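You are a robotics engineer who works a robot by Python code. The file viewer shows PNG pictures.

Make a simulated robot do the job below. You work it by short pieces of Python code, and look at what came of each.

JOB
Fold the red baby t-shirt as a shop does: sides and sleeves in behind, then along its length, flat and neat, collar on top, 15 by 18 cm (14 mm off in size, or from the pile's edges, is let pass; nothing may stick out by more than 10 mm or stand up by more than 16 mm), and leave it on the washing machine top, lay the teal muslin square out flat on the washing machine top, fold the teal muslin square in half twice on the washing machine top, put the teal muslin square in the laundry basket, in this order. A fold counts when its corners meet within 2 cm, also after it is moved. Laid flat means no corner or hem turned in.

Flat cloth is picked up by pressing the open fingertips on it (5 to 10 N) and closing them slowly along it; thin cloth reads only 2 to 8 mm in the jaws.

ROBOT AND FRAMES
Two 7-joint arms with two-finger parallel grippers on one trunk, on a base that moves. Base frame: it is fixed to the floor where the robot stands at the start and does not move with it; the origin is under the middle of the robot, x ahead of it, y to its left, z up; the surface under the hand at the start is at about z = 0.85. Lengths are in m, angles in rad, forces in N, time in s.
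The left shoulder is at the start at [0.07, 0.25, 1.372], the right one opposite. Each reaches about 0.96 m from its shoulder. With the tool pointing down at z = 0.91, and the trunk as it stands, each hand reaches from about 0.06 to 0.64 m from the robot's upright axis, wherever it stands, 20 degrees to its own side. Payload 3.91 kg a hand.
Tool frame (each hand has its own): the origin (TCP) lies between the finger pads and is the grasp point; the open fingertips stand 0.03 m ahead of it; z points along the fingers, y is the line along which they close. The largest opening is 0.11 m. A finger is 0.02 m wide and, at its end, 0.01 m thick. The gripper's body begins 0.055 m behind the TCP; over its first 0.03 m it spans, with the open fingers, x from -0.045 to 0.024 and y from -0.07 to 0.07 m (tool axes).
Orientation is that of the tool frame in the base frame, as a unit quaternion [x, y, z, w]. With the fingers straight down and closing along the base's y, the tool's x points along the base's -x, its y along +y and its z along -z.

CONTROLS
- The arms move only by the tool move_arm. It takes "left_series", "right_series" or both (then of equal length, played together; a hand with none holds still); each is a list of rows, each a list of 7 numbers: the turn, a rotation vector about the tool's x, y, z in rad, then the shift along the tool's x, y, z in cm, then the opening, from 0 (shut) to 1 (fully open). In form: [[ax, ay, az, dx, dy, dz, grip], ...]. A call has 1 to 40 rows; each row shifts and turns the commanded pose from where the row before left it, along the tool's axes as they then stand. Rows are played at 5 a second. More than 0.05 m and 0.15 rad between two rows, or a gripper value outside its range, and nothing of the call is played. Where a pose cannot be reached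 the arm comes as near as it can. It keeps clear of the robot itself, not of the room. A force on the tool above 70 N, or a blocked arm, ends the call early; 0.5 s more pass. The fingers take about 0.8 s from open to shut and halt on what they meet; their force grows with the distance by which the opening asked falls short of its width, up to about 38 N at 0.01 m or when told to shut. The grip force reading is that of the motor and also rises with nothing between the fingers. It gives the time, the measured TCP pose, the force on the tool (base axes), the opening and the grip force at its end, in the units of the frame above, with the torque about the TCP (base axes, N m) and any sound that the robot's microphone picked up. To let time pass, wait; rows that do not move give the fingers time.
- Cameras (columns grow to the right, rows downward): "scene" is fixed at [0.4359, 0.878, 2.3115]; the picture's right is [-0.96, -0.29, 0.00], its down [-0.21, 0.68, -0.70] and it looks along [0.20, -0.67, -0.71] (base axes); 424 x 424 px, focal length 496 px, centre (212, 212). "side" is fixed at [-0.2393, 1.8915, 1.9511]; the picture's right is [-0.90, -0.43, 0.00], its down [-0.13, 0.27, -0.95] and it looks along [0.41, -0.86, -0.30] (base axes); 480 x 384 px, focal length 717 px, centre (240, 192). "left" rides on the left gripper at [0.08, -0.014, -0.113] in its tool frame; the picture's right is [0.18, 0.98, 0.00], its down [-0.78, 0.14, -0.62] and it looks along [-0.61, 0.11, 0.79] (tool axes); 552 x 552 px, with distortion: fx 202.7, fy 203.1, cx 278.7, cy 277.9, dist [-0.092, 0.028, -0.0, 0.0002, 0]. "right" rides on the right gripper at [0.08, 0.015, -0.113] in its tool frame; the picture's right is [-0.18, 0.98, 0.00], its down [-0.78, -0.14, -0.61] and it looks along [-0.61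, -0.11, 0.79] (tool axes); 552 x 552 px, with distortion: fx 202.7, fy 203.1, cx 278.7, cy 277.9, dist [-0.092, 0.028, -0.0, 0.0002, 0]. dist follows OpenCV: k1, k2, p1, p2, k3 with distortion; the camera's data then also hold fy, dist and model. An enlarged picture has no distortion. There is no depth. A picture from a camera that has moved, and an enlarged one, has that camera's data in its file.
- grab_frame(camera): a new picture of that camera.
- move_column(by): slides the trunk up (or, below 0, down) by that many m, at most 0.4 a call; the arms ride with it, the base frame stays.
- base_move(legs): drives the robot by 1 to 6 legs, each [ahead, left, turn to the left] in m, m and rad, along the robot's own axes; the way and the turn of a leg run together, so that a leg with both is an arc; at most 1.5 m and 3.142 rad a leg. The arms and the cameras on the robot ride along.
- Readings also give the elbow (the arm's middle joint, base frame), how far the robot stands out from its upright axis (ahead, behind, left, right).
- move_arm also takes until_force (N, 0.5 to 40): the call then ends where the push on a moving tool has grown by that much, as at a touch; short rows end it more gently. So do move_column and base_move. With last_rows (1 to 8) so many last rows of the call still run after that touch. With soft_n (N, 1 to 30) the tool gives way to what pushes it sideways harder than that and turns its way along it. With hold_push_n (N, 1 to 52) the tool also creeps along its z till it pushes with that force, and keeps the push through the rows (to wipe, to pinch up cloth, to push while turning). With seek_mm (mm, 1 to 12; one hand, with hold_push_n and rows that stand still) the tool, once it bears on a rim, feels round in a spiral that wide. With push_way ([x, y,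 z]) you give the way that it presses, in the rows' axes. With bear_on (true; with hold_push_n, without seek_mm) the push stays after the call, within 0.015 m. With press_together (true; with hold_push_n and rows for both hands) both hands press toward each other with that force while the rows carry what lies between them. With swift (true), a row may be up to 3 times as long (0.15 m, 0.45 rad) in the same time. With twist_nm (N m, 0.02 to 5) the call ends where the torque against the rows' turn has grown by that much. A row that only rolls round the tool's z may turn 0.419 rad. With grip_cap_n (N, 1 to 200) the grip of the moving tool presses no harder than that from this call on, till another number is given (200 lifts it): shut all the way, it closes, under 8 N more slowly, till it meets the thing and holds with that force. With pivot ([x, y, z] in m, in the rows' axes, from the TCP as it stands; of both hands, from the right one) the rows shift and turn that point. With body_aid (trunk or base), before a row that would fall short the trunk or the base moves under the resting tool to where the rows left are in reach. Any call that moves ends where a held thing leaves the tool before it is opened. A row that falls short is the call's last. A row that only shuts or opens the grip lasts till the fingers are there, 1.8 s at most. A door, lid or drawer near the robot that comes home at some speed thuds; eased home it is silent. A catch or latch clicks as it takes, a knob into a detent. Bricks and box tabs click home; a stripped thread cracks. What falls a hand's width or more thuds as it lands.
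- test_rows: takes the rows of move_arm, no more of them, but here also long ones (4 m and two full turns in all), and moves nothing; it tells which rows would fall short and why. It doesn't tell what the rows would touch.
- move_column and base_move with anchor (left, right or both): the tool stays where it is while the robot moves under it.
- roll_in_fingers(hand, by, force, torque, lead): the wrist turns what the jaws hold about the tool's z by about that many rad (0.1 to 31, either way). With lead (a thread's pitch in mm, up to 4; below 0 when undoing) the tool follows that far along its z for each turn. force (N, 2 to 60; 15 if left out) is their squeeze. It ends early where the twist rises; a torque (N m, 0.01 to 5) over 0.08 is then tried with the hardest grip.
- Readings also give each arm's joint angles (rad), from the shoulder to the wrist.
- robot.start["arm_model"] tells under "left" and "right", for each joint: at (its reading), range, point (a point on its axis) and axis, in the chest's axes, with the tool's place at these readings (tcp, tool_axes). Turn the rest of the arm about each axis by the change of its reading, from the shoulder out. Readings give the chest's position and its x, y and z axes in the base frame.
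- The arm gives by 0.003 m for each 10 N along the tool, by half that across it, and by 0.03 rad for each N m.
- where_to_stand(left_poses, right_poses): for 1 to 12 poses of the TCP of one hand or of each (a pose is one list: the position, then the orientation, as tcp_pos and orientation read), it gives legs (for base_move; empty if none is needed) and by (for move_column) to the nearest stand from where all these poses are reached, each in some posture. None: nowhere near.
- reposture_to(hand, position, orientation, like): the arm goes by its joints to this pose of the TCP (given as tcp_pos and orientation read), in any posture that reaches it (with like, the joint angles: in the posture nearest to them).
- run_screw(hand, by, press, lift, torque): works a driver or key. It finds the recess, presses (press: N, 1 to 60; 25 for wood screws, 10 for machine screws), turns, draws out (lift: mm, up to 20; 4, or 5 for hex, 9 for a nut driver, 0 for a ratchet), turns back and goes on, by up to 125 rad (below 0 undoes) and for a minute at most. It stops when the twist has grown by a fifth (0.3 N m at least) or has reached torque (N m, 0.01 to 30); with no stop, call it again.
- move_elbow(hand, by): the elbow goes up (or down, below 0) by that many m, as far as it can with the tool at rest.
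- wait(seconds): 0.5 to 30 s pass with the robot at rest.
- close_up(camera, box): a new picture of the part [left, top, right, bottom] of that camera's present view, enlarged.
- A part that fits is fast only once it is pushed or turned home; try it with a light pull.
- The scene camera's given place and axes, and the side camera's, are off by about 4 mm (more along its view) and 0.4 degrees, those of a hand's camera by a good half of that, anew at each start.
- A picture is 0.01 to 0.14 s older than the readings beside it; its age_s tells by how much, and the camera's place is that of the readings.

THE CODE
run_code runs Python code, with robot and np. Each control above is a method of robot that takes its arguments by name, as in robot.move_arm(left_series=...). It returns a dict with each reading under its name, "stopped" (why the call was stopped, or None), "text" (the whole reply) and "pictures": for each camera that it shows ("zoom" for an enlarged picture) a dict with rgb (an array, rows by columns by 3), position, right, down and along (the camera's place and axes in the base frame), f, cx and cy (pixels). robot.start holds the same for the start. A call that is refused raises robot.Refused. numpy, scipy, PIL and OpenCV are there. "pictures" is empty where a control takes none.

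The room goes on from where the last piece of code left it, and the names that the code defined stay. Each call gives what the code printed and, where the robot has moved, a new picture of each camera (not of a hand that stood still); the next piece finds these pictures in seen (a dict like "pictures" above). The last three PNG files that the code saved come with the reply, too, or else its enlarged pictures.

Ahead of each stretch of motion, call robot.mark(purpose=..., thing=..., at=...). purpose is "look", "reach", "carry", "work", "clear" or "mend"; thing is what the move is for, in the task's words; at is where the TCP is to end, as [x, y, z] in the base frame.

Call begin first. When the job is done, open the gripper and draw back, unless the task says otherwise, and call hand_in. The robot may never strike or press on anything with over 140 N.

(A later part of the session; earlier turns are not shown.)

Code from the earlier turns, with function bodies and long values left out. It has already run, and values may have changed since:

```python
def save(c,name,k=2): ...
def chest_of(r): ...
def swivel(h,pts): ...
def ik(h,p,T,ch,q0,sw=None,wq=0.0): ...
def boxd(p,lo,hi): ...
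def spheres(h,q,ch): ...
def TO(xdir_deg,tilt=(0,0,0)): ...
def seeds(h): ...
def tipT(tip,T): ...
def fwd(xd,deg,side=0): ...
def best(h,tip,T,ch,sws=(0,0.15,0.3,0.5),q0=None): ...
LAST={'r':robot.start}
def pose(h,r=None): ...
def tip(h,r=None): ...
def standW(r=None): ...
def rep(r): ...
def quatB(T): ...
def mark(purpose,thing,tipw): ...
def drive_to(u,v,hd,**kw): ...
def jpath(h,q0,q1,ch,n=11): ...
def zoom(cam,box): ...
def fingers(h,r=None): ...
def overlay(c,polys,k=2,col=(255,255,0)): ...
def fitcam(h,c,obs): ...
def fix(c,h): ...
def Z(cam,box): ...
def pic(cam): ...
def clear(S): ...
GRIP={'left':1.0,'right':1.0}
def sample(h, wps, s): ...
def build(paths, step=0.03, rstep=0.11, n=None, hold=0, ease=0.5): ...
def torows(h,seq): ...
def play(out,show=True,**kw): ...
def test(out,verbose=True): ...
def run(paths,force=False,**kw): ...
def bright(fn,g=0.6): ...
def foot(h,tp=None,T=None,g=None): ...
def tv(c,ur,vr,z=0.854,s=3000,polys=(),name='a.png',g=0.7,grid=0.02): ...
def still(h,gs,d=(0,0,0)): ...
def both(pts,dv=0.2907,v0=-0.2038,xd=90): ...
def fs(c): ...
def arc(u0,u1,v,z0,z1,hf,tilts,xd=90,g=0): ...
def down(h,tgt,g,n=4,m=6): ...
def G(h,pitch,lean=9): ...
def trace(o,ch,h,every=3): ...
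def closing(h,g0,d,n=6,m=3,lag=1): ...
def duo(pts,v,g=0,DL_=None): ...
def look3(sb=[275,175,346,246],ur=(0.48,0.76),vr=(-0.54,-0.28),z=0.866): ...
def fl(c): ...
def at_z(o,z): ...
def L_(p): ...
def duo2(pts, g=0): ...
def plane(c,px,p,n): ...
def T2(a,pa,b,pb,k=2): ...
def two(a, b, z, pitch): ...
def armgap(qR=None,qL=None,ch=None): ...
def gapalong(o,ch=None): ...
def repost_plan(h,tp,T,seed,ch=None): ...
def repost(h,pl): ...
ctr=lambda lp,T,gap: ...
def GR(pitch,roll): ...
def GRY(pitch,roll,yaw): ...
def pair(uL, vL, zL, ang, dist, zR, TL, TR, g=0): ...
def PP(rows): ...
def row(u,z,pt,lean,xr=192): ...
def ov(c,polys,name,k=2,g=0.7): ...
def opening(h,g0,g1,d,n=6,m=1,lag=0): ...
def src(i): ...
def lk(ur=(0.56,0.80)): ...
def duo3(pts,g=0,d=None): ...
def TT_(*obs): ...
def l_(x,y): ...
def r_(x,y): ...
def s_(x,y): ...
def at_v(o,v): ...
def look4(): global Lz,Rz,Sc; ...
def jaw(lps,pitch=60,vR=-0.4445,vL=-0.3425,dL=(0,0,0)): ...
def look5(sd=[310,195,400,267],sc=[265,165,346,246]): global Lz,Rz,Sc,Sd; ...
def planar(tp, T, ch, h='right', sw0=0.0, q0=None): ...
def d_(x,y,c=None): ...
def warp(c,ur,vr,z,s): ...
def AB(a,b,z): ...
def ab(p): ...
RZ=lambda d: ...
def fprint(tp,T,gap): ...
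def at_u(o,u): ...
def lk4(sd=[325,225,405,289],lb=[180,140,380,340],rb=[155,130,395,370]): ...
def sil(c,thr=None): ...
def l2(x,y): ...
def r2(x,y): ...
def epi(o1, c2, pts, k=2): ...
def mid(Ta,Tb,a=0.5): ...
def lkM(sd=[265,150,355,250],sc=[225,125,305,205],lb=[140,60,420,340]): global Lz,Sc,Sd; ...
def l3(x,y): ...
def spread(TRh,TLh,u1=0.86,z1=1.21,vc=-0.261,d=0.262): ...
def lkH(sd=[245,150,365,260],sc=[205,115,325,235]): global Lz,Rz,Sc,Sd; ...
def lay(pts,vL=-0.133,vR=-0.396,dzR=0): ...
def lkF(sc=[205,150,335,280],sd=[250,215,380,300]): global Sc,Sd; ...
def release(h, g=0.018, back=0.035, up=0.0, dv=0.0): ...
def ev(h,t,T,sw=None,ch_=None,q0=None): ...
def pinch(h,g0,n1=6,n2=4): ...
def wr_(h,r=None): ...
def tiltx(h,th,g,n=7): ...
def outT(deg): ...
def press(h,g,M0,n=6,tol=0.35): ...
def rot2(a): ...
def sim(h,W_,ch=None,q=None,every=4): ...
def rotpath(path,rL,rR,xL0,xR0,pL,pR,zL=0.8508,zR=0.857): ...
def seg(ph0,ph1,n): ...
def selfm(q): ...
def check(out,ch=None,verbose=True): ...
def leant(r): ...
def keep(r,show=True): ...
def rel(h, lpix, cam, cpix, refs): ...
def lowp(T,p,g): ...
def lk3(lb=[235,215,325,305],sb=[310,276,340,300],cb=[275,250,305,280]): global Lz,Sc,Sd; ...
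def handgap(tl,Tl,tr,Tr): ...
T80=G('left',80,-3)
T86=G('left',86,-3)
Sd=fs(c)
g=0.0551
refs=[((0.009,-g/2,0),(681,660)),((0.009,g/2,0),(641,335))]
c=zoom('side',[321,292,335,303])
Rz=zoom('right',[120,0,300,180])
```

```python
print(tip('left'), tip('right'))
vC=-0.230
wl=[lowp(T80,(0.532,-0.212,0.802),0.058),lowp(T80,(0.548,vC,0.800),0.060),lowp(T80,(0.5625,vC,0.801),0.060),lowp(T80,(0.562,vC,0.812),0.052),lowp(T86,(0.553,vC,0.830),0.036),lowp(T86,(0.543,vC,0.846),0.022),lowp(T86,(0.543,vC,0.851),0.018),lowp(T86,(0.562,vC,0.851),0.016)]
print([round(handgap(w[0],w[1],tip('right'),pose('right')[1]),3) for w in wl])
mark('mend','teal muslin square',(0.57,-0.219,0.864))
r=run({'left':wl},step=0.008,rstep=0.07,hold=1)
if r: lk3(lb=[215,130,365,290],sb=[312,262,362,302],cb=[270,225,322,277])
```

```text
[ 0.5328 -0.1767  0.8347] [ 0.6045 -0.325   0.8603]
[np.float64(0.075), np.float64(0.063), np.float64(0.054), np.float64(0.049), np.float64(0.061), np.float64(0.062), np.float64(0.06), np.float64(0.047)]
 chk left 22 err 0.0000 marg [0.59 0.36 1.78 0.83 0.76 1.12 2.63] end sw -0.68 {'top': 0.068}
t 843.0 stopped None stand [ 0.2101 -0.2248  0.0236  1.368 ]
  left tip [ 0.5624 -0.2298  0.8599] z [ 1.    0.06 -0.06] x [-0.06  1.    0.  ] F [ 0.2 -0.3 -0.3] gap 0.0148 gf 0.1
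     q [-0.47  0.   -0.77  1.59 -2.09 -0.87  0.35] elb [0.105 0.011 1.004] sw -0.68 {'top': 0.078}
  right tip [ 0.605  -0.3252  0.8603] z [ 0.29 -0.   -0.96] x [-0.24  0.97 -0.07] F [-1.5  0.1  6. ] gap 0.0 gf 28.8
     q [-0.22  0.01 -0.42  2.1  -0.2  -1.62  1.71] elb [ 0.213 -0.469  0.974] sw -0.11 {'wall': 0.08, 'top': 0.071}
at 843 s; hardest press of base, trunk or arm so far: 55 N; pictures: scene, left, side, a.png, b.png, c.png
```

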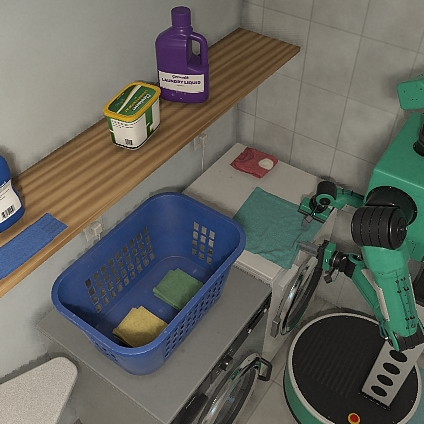

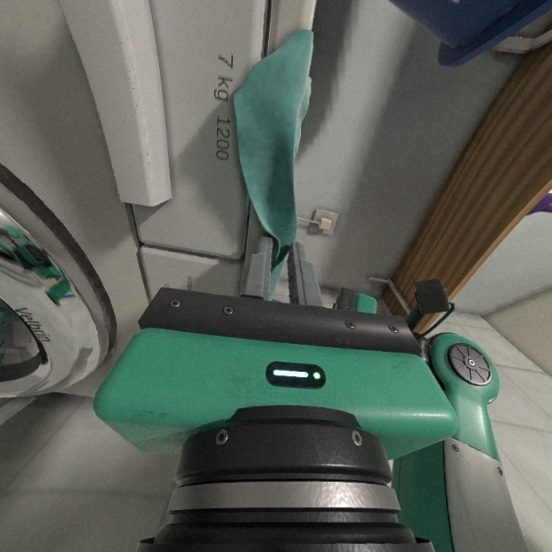

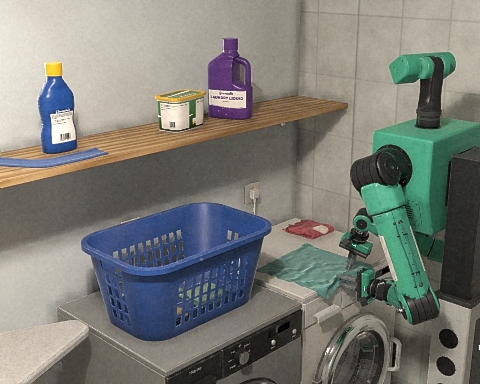

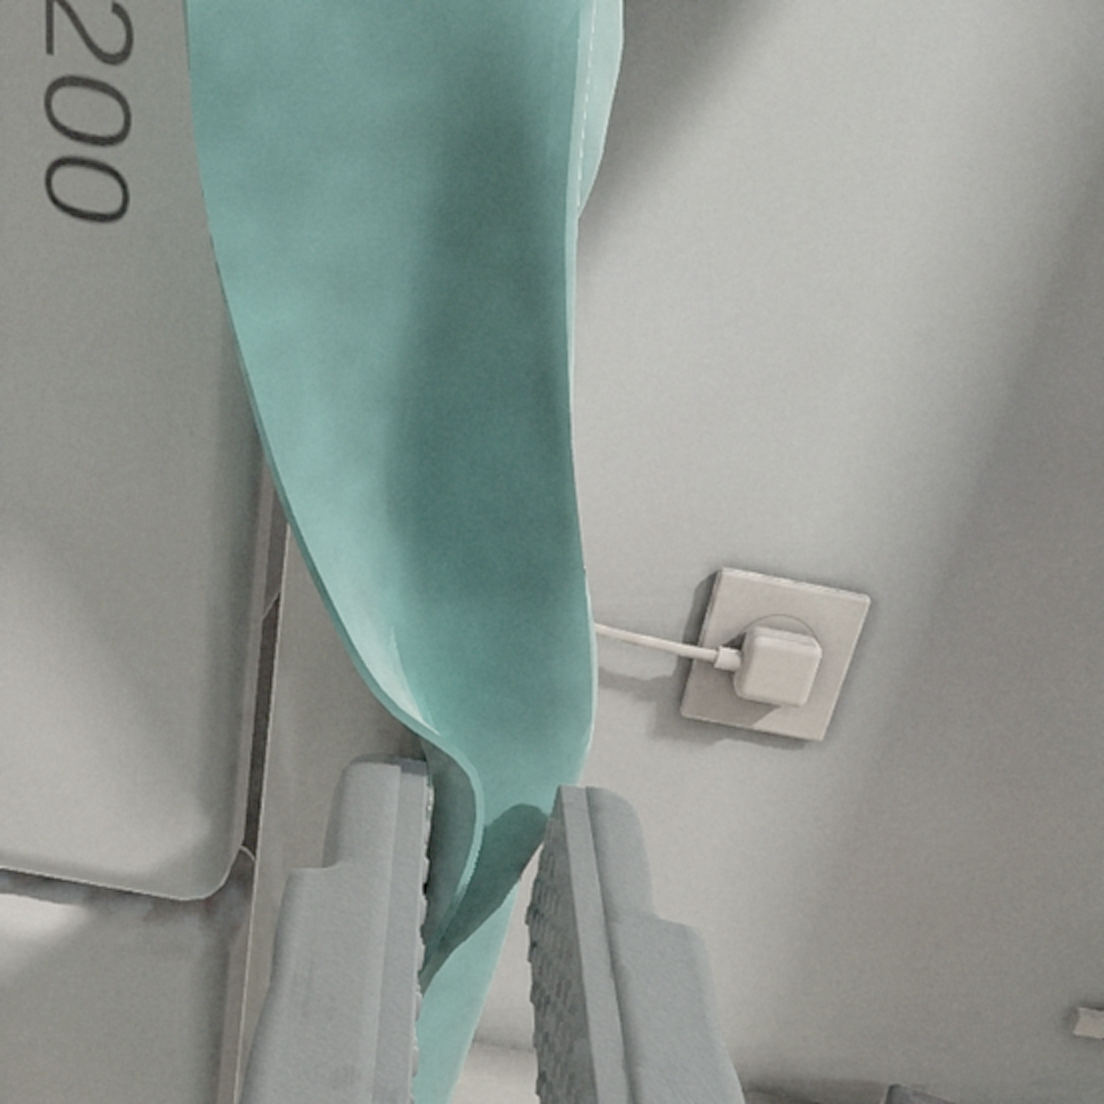

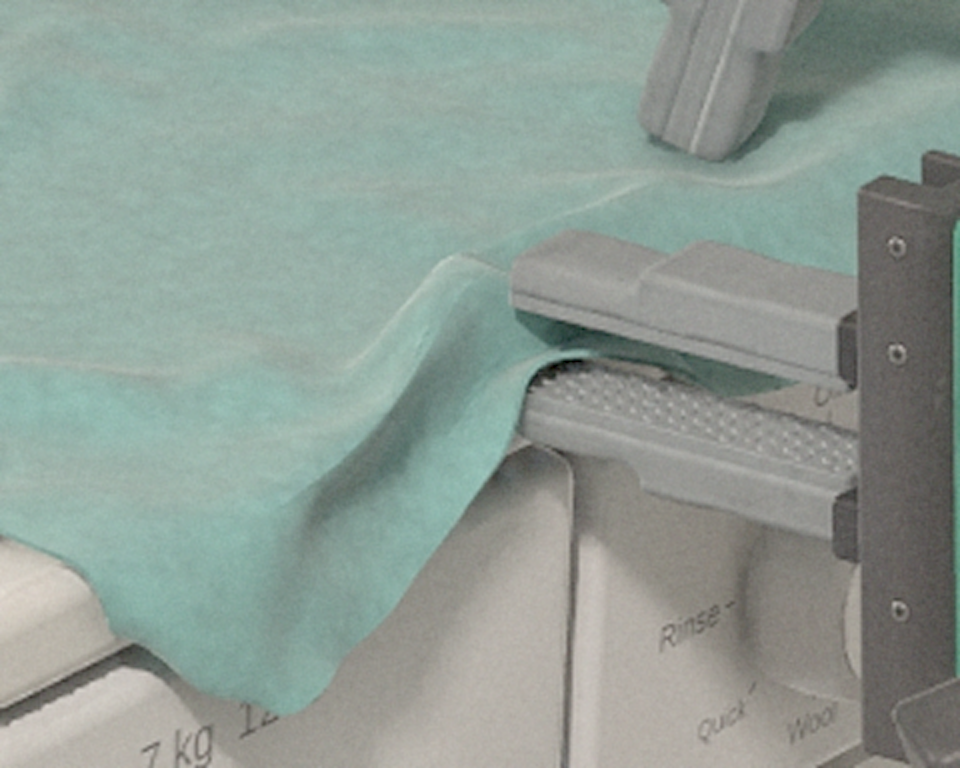

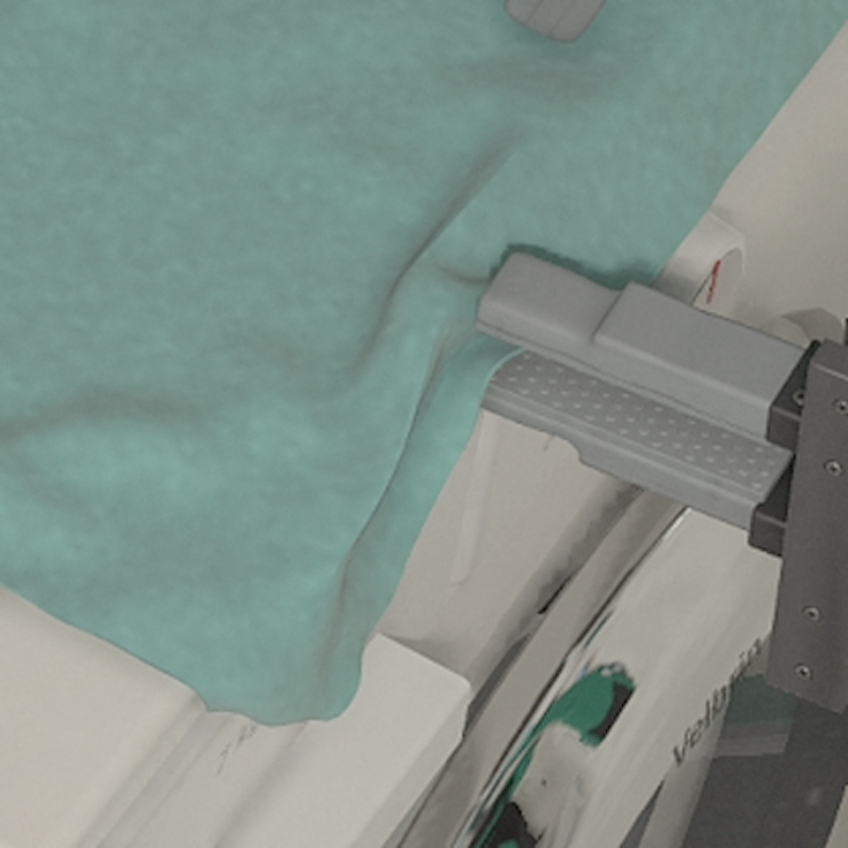

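```python
import inspect
print(tip('left'), tip('right'), GRIP)
```

```text
[ 0.5624 -0.2298  0.8599] [ 0.605  -0.3252  0.8603] {'left': 0.14545454545454545, 'right': 0.0}
at 843 s; hardest press of base, trunk or arm so far: 55 N; pictures: none, as the robot has not moved
```

```python
Lz=fl(zoom('left',[140,140,420,420]));save(Lz,'a.png',2);bright('a.png',0.6)
c=zoom('side',[290,250,370,310]);save(c,'b.png',2);bright('b.png',0.6);Sd=fs(c)
c2=zoom('scene',[205,150,345,290]);Sc=fs(c2);tv(Sc,(0.50,0.95),(-0.50,-0.04),z=0.857,s=2000,name='c.png')
print(pose('left')[1].round(3))
```

```text
[[-0.057  0.065  0.996]
 [ 0.998  0.003  0.056]
 [ 0.001  0.998 -0.065]]
at 843 s; hardest press of base, trunk or arm so far: 55 N; pictures: a.png, b.png, c.png
```

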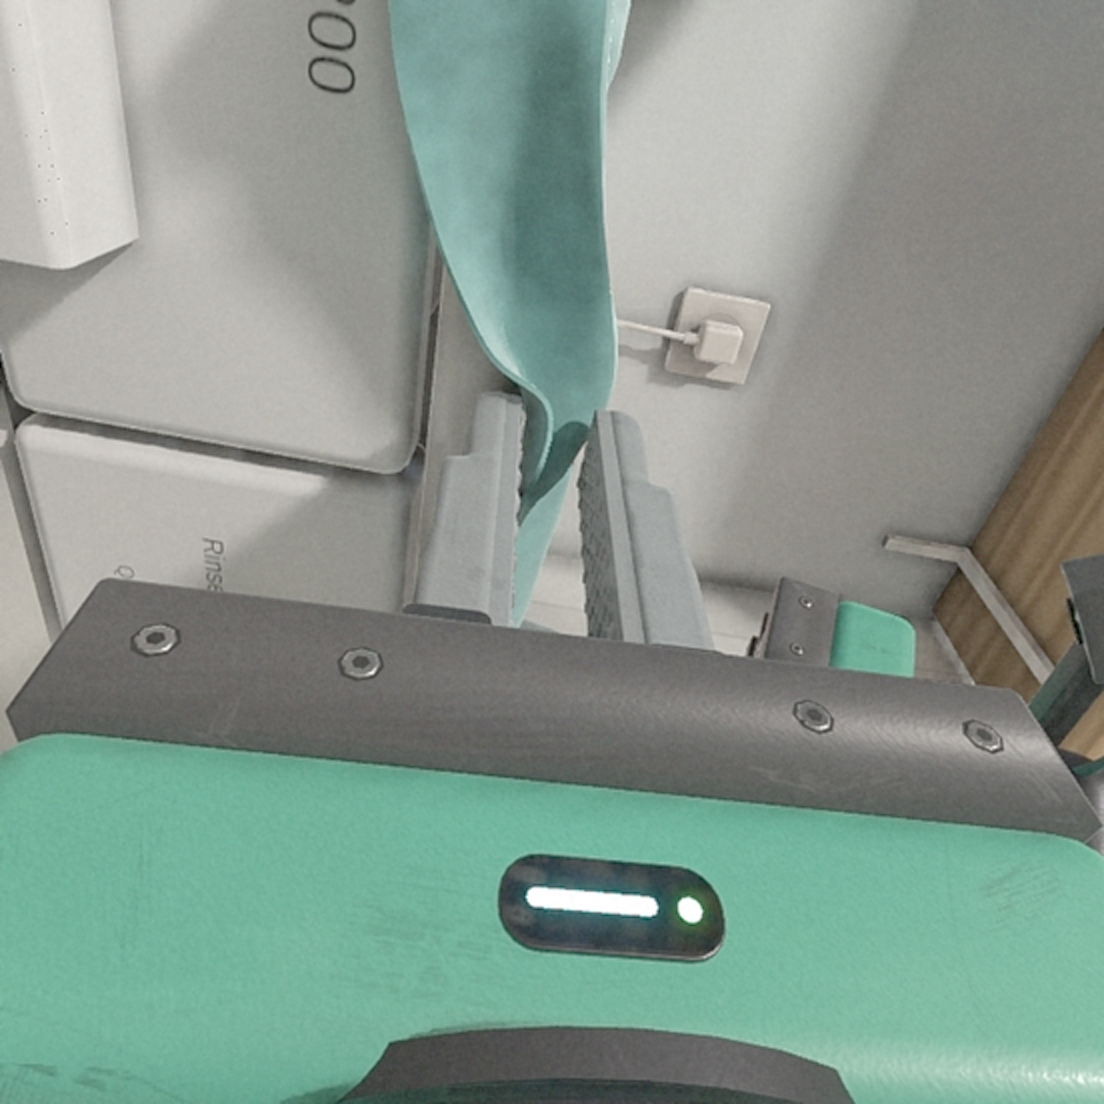

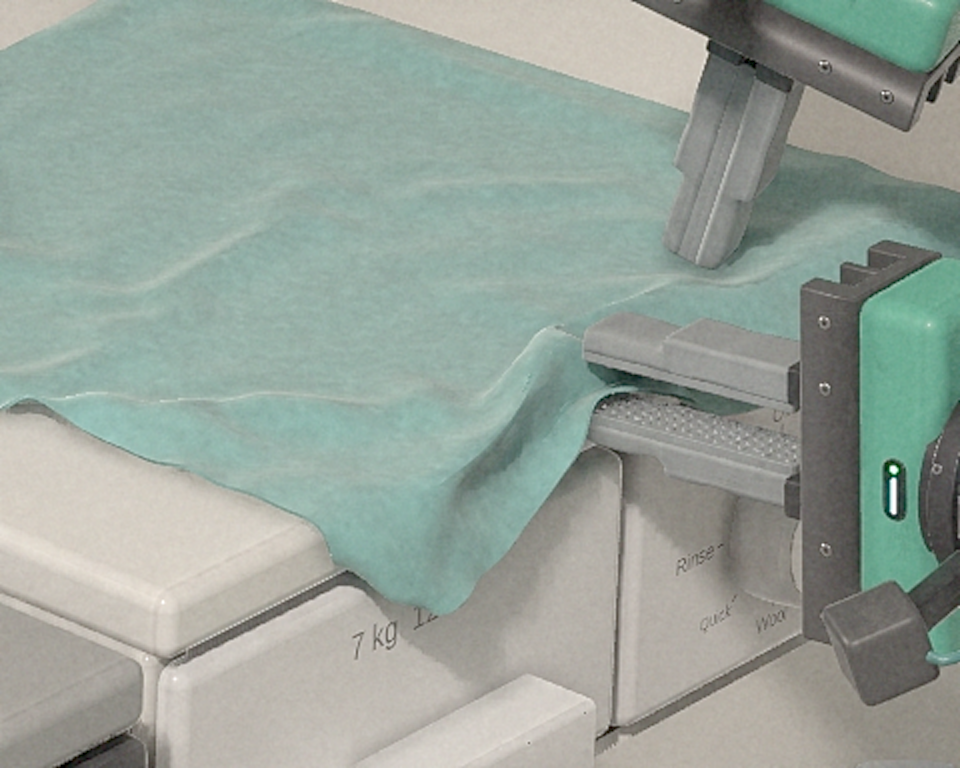

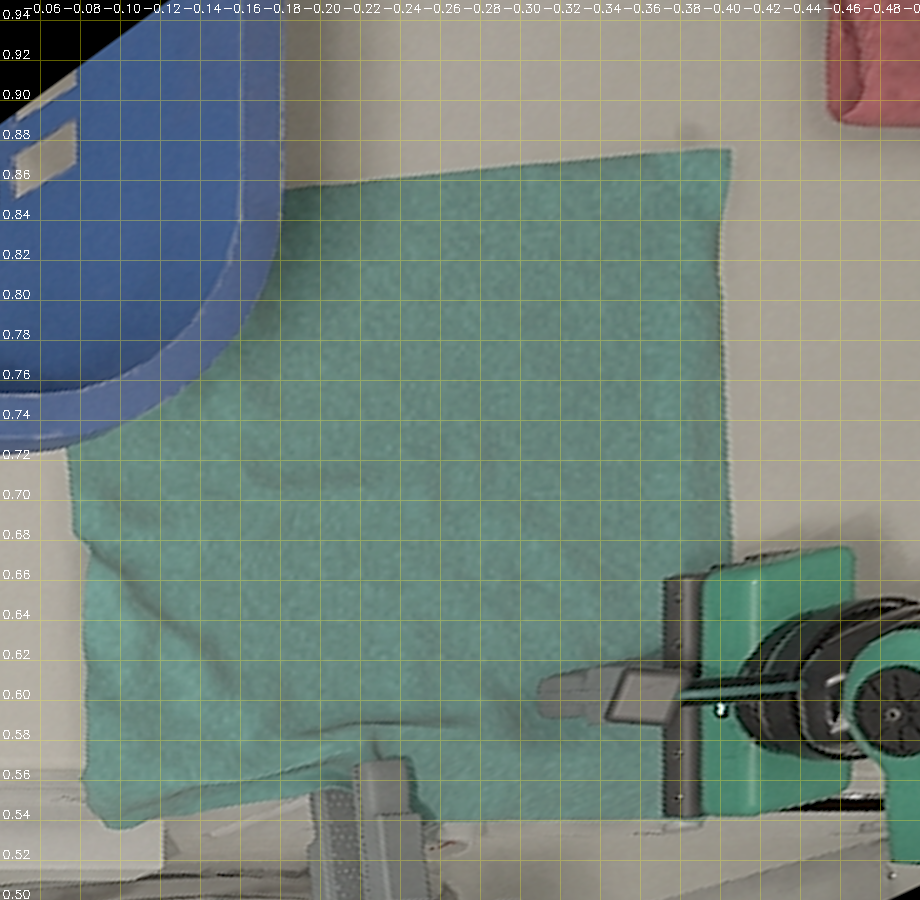

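```python
mark('mend','teal muslin square',(0.563,-0.075,0.858))
r=run({'left':[((0.5625,-0.222,0.859),T86,0.007),((0.563,-0.200,0.858),T86,0.005)]},step=0.008,hold=1)
print(tip('left'),LAST['r']['text'][:900])
Lz=fl(zoom('left',[160,120,380,340]));save(Lz,'a.png',2);bright('a.png',0.6)
c=zoom('side',[300,262,360,307]);save(c,'b.png',2);bright('b.png',0.6);Sd=fs(c)
c=zoom('scene',[250,235,320,305]);save(c,'c.png',2);bright('c.png',0.6);Sc=fs(c)
```

```text
chk left 6 err 0.0000 marg [0.68 0.41 1.8  0.88 0.78 1.15 2.64] end sw -0.65 {}
t 844.8 stopped None stand [ 0.2101 -0.2248  0.0236  1.368 ]
  left tip [ 0.5631 -0.1994  0.8576] z [ 1.    0.05 -0.07] x [-0.05  1.    0.01] F [ 0.6 -0.2 -0.4] gap 0.0058 gf 0.0
     q [-0.48  0.06 -0.75  1.64 -2.06 -0.84  0.35] elb [0.101 0.036 1.006] sw -0.64 {'top': 0.077}
  right tip [ 0.6049 -0.3251  0.8603] z [ 0.29 -0.   -0.96] x [-0.24  0.97 -0.07] F [-1.  -0.1  5.3] gap 0.0 gf 29.6
     q [-0.22  0.01 -0.42  2.1  -0.2  -1.62  1.71] elb [ 0.214 -0.47   0.974] sw -0.11 {'top': 0.07}
[ 0.5631 -0.1994  0.8576] t: 844.8
left_tcp_pos: [0.4388, -0.3635, 0.8597]
left_orientation: [0.587, 0.436, 0.412, 0.544]
left_wrist_force: [0.5, -0.4, -0.4]
left_moment: [-0.03, -0.06, 0.01]
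left_finger_gap: 0.0058
left_grip_force: 0.0
left_joint angles: [-0.478, 0.063, -0.747, 1.644, -2.056, -0.84, 0.354]
left_elbow: [0.1069, 0.0011, 1.0059]
right_tcp_pos: [0.4579, -0.5015, 0.889]
right_orientation: [0.728, 0.67, 0.069, 0.128]
right_wrist_force: [-1.0, 0.2, 5.3]
right_moment: [0.04, 0.01, 0.02]
right_finger_gap: 0.0
right_grip_force: 29.6
right_joint angles: [-0.222, 0.012, -0.421, 2.098, -0.201, -1.62, 1.712]
right_elbow: [0.049, -0.5138, 0.9739]
left joints allow a turn about the tool's z of: [1.396, -2.618]
trunk travel left (down, up): [-0.803, 0.137]
robot x, y, heading: [0.1255, -0.281, -0.308]
stands out: [0.43, 0.29, 0.34, 0.32]
chest position: [0.1242, -0.2785, 1.368]
chest axes: [[0.9533, -0.302, -0.0
at 845 s; hardest press of base, trunk or arm so far: 55 N; pictures: scene, left, side, a.png, b.png, c.png
```

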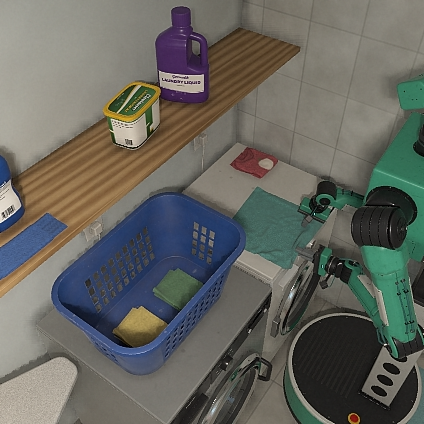

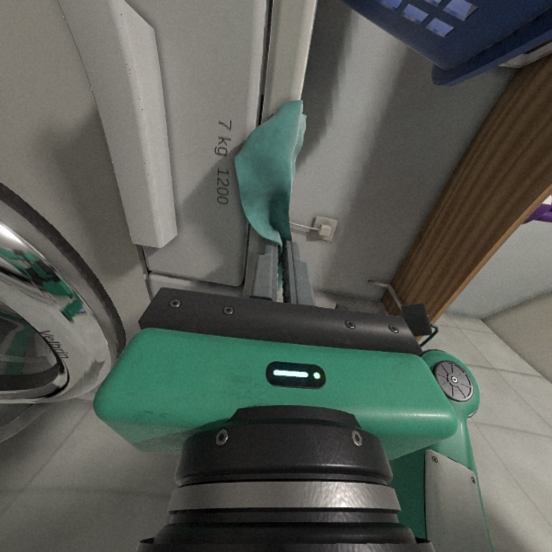

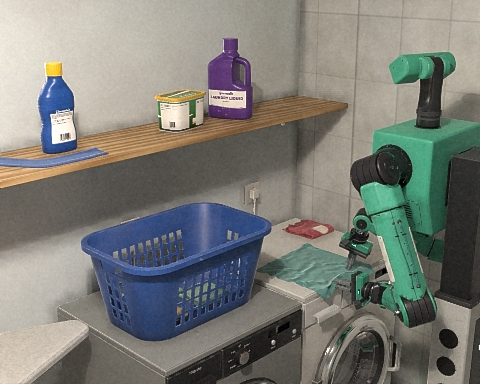

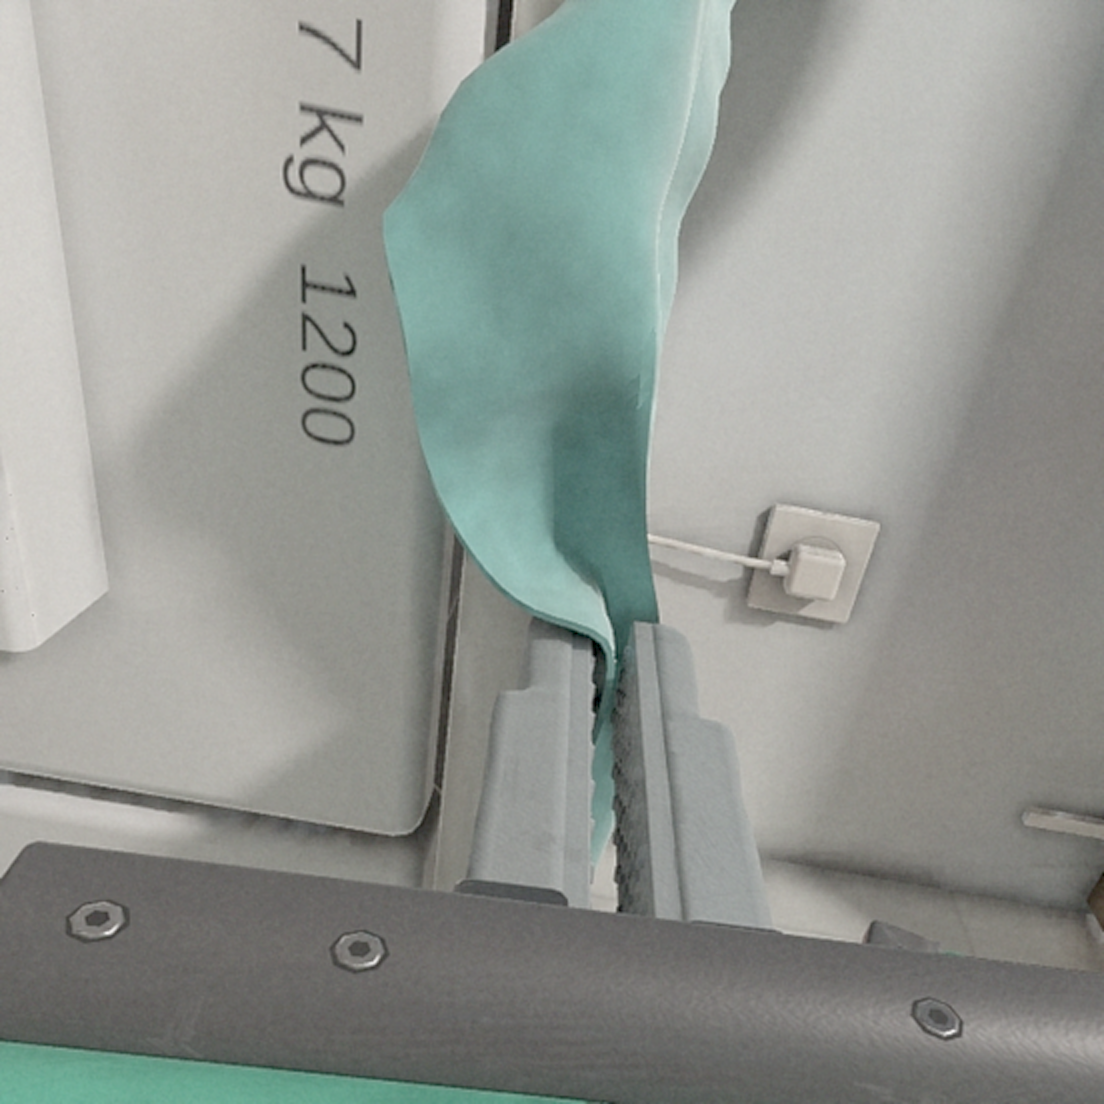

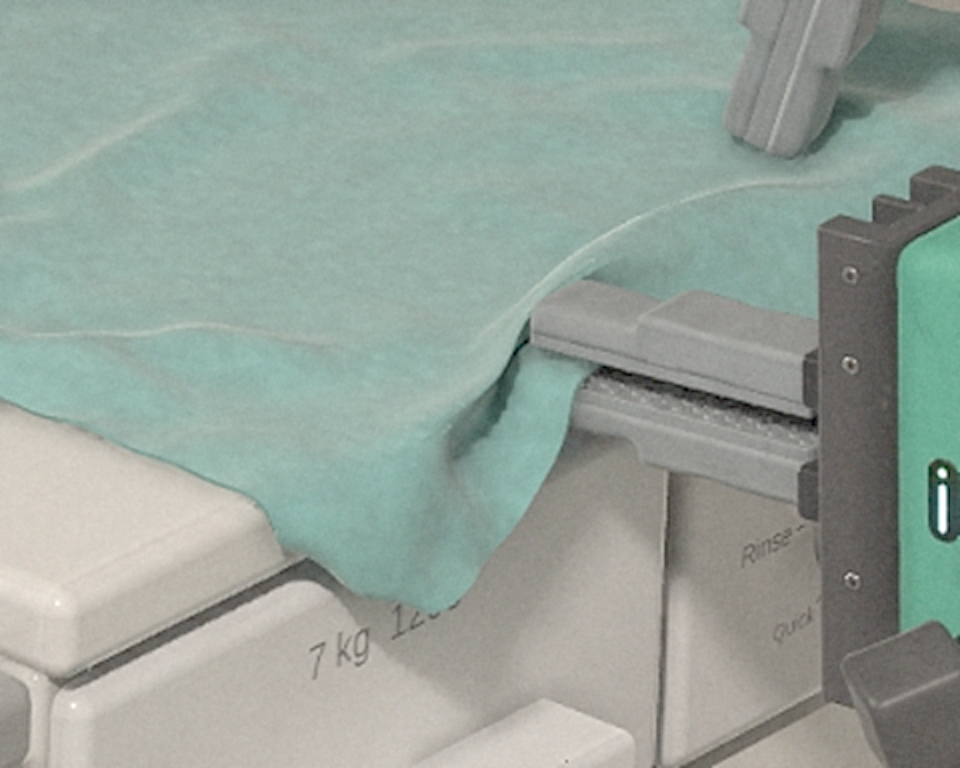

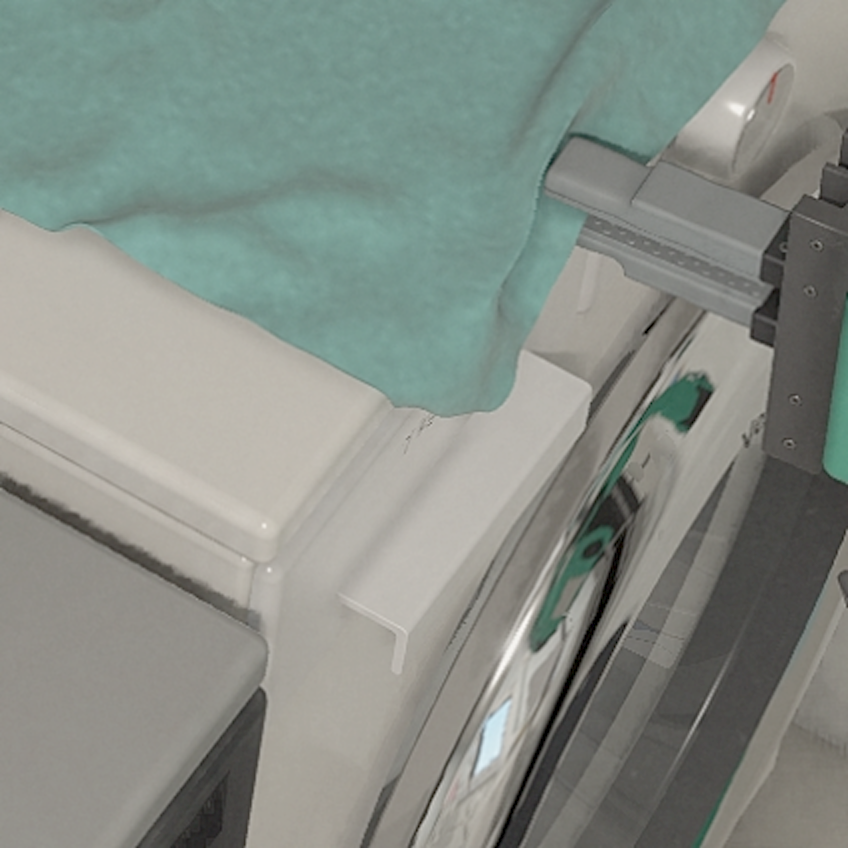

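```python
r=run({'left':[(None,None,0.0)]},n=2,hold=1)
print(LAST['r']['left_finger_gap'],LAST['r']['left_grip_force'])
r=run({'left':[((0.538,-0.200,0.864),T86,0.0)]},step=0.010,hold=1)
Lz=fl(zoom('left',[160,120,380,340]));save(Lz,'a.png',2);bright('a.png',0.6)
c=zoom('side',[300,262,360,307]);save(c,'b.png',2);bright('b.png',0.6);Sd=fs(c)
c=zoom('scene',[250,235,320,305]);save(c,'c.png',2);bright('c.png',0.6);Sc=fs(c)
```

```text
chk left 3 err 0.0000 marg [0.68 0.46 1.82 0.88 0.81 1.17 2.65] end sw -0.64 {}
t 846.2 stopped None stand [ 0.2101 -0.2248  0.0236  1.368 ]
  left tip [ 0.5626 -0.1994  0.8576] z [ 1.    0.05 -0.07] x [-0.05  1.    0.01] F [ 0.8 -0.4 -0.2] gap 0.0017 gf 38.0
     q [-0.48  0.06 -0.75  1.64 -2.05 -0.84  0.35] elb [0.1   0.036 1.007] sw -0.65 {'top': 0.078}
  right tip [ 0.6049 -0.3251  0.8604] z [ 0.29 -0.   -0.96] x [-0.24  0.97 -0.07] F [-0.9 -0.2  5.1] gap 0.0 gf 29.6
     q [-0.22  0.01 -0.42  2.1  -0.2  -1.62  1.71] elb [ 0.214 -0.47   0.974] sw -0.11 {'top': 0.07}
0.0017 38.0
 chk left 5 err 0.0000 marg [0.63 0.46 1.8  0.85 0.79 1.14 2.64] end sw -0.72 {}
t 847.6 stopped None stand [ 0.2101 -0.2248  0.0236  1.368 ]
  left tip [ 0.5383 -0.2006  0.8639] z [ 1.    0.05 -0.07] x [-0.05  1.    0.  ] F [ 0.9 -0.8 -0.2] gap 0.0017 gf 37.8
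     q [-0.52  0.08 -0.78  1.67 -2.08 -0.87  0.36] elb [0.086 0.043 1.014] sw -0.72 {}
  right tip [ 0.6049 -0.3251  0.8603] z [ 0.29 -0.   -0.96] x [-0.24  0.97 -0.07] F [-1.  -0.2  5.3] gap 0.0 gf 29.9
     q [-0.22  0.01 -0.42  2.1  -0.2  -1.62  1.71] elb [ 0.214 -0.47   0.974] sw -0.11 {'top': 0.07}
at 848 s; hardest press of base, trunk or arm so far: 55 N; pictures: scene, left, side, a.png, b.png, c.png
```

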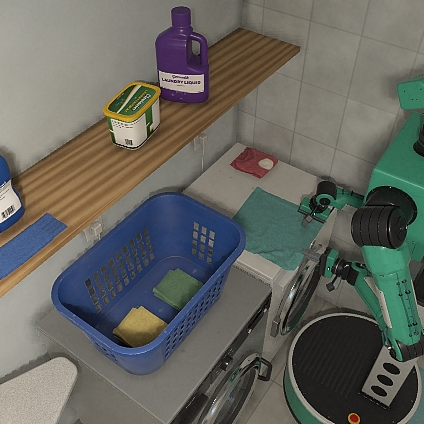

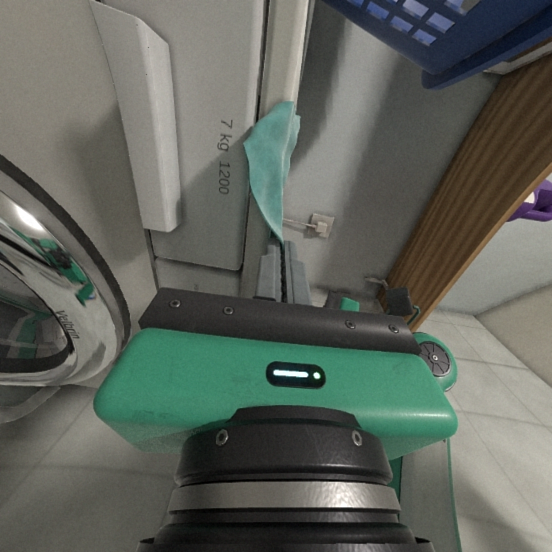

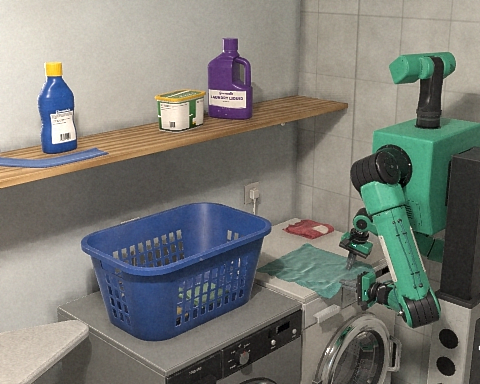

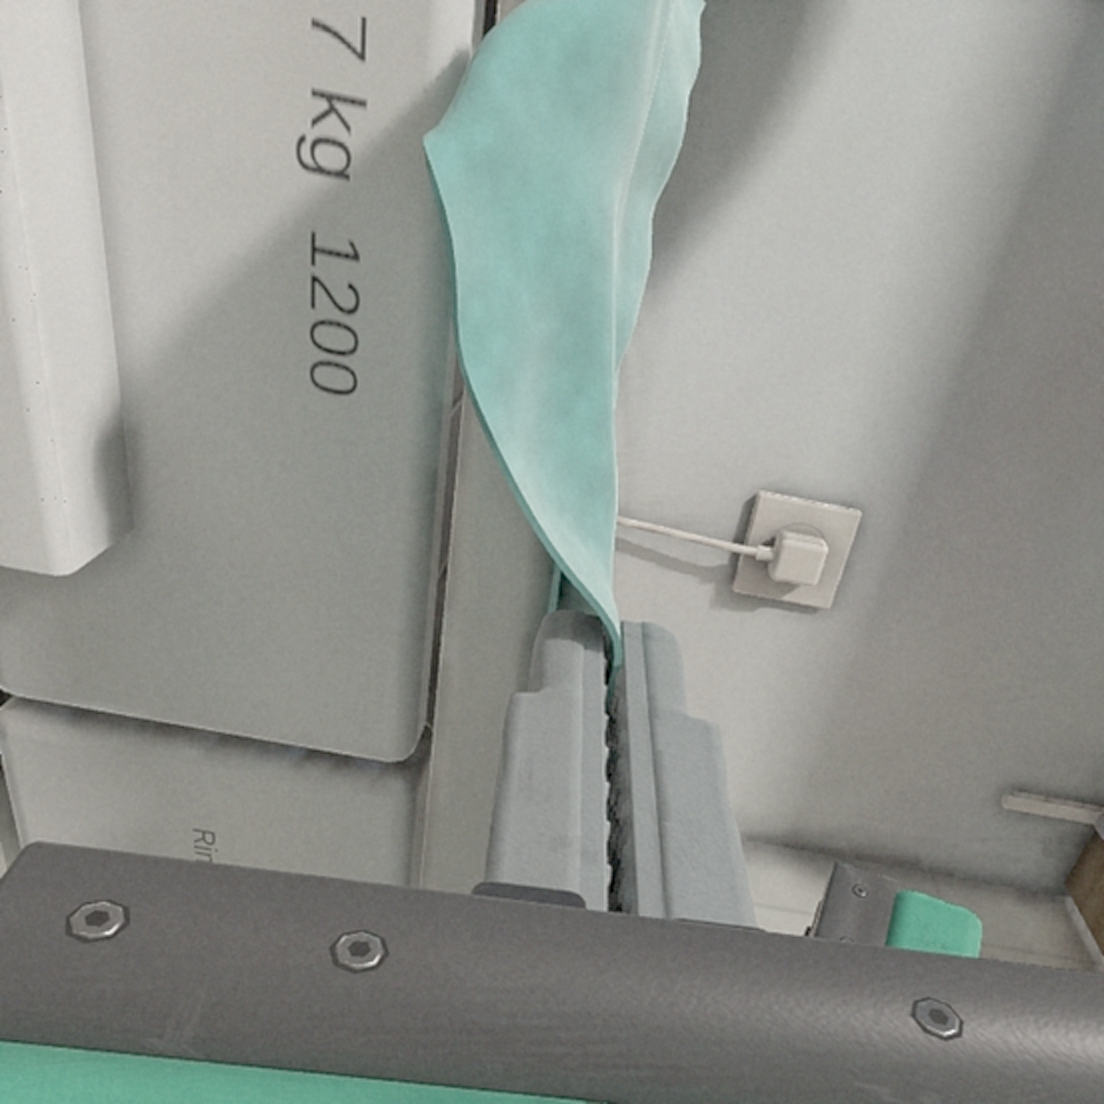

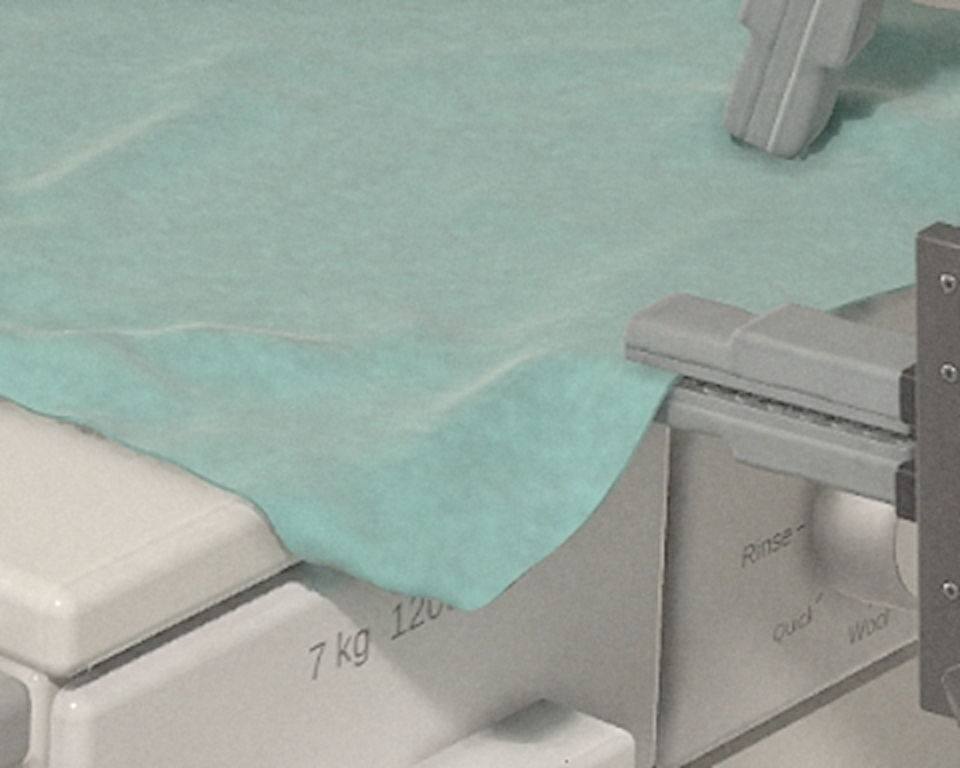

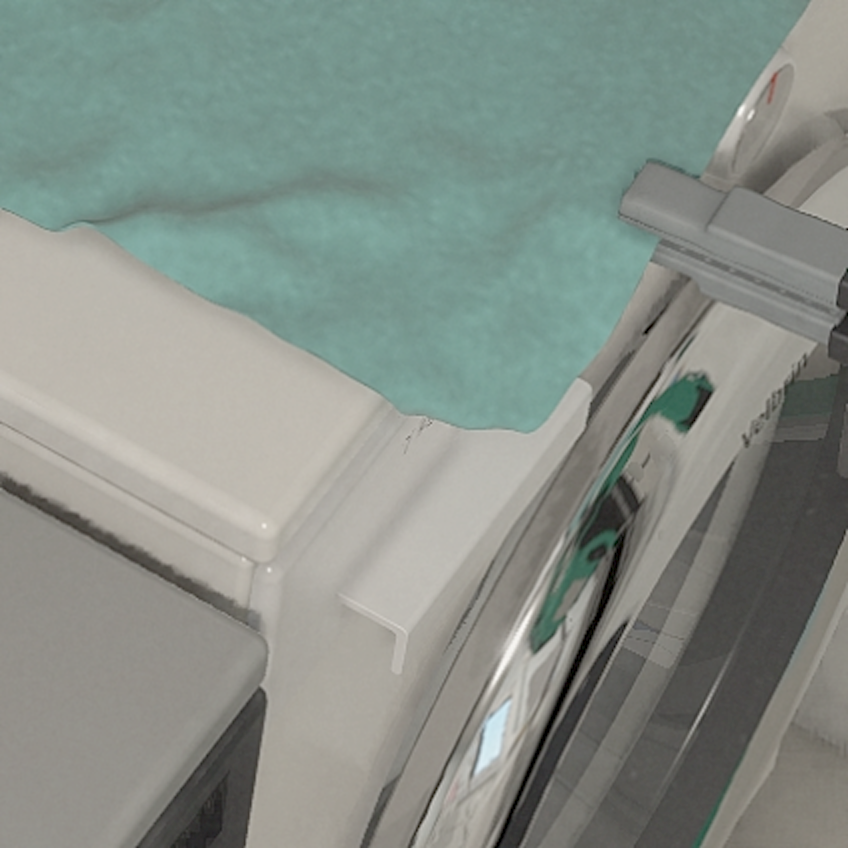

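```python
r=run({'left':[(None,None,0.006)]},n=2,hold=0)
r=run({'left':[((0.546,-0.228,0.857),T86,0.006),((0.558,-0.185,0.855),T86,0.006)]},step=0.012,hold=1)
Lz=fl(zoom('left',[160,120,380,340]));save(Lz,'a.png',2);bright('a.png',0.6)
c=zoom('side',[300,262,360,307]);save(c,'b.png',2);bright('b.png',0.6);Sd=fs(c)
c=zoom('scene',[250,235,320,305]);save(c,'c.png',2);bright('c.png',0.6);Sc=fs(c)
```

```text
chk left 2 err 0.0000 marg [0.64 0.48 1.79 0.85 0.79 1.14 2.64] end sw -0.71 {}
t 848.6 stopped None stand [ 0.2101 -0.2248  0.0236  1.368 ]
  left tip [ 0.5387 -0.2001  0.8636] z [ 1.    0.05 -0.07] x [-0.05  1.    0.  ] F [ 0.6  0.2 -0.6] gap 0.007 gf 0.2
     q [-0.52  0.08 -0.78  1.67 -2.08 -0.88  0.36] elb [0.086 0.042 1.014] sw -0.72 {}
  right tip [ 0.6049 -0.3251  0.8603] z [ 0.29 -0.   -0.96] x [-0.24  0.97 -0.07] F [-1.  -0.1  5.2] gap 0.0 gf 29.5
     q [-0.22  0.01 -0.42  2.1  -0.2  -1.62  1.71] elb [ 0.214 -0.47   0.974] sw -0.11 {'top': 0.07}
 chk left 9 err 0.0000 marg [0.65 0.42 1.77 0.86 0.78 1.12 2.63] end sw -0.63 {}
t 850.6 stopped None stand [ 0.2101 -0.2248  0.0236  1.3684]
  left tip [ 0.5579 -0.1843  0.8558] z [ 1.    0.05 -0.07] x [-0.05  1.    0.  ] F [ 0.4 -0.6 -0.1] gap 0.007 gf 0.1
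     q [-0.49  0.09 -0.74  1.66 -2.06 -0.84  0.38] elb [0.096 0.048 1.01 ] sw -0.64 {}
  right tip [ 0.605  -0.3251  0.8603] z [ 0.29 -0.   -0.96] x [-0.24  0.97 -0.07] F [-0.9 -0.3  5.5] gap 0.0 gf 29.7
     q [-0.22  0.01 -0.42  2.1  -0.2  -1.62  1.71] elb [ 0.214 -0.47   0.975] sw -0.11 {'top': 0.071}
at 851 s; hardest press of base, trunk or arm so far: 55 N; pictures: scene, left, side, a.png, b.png, c.png
```

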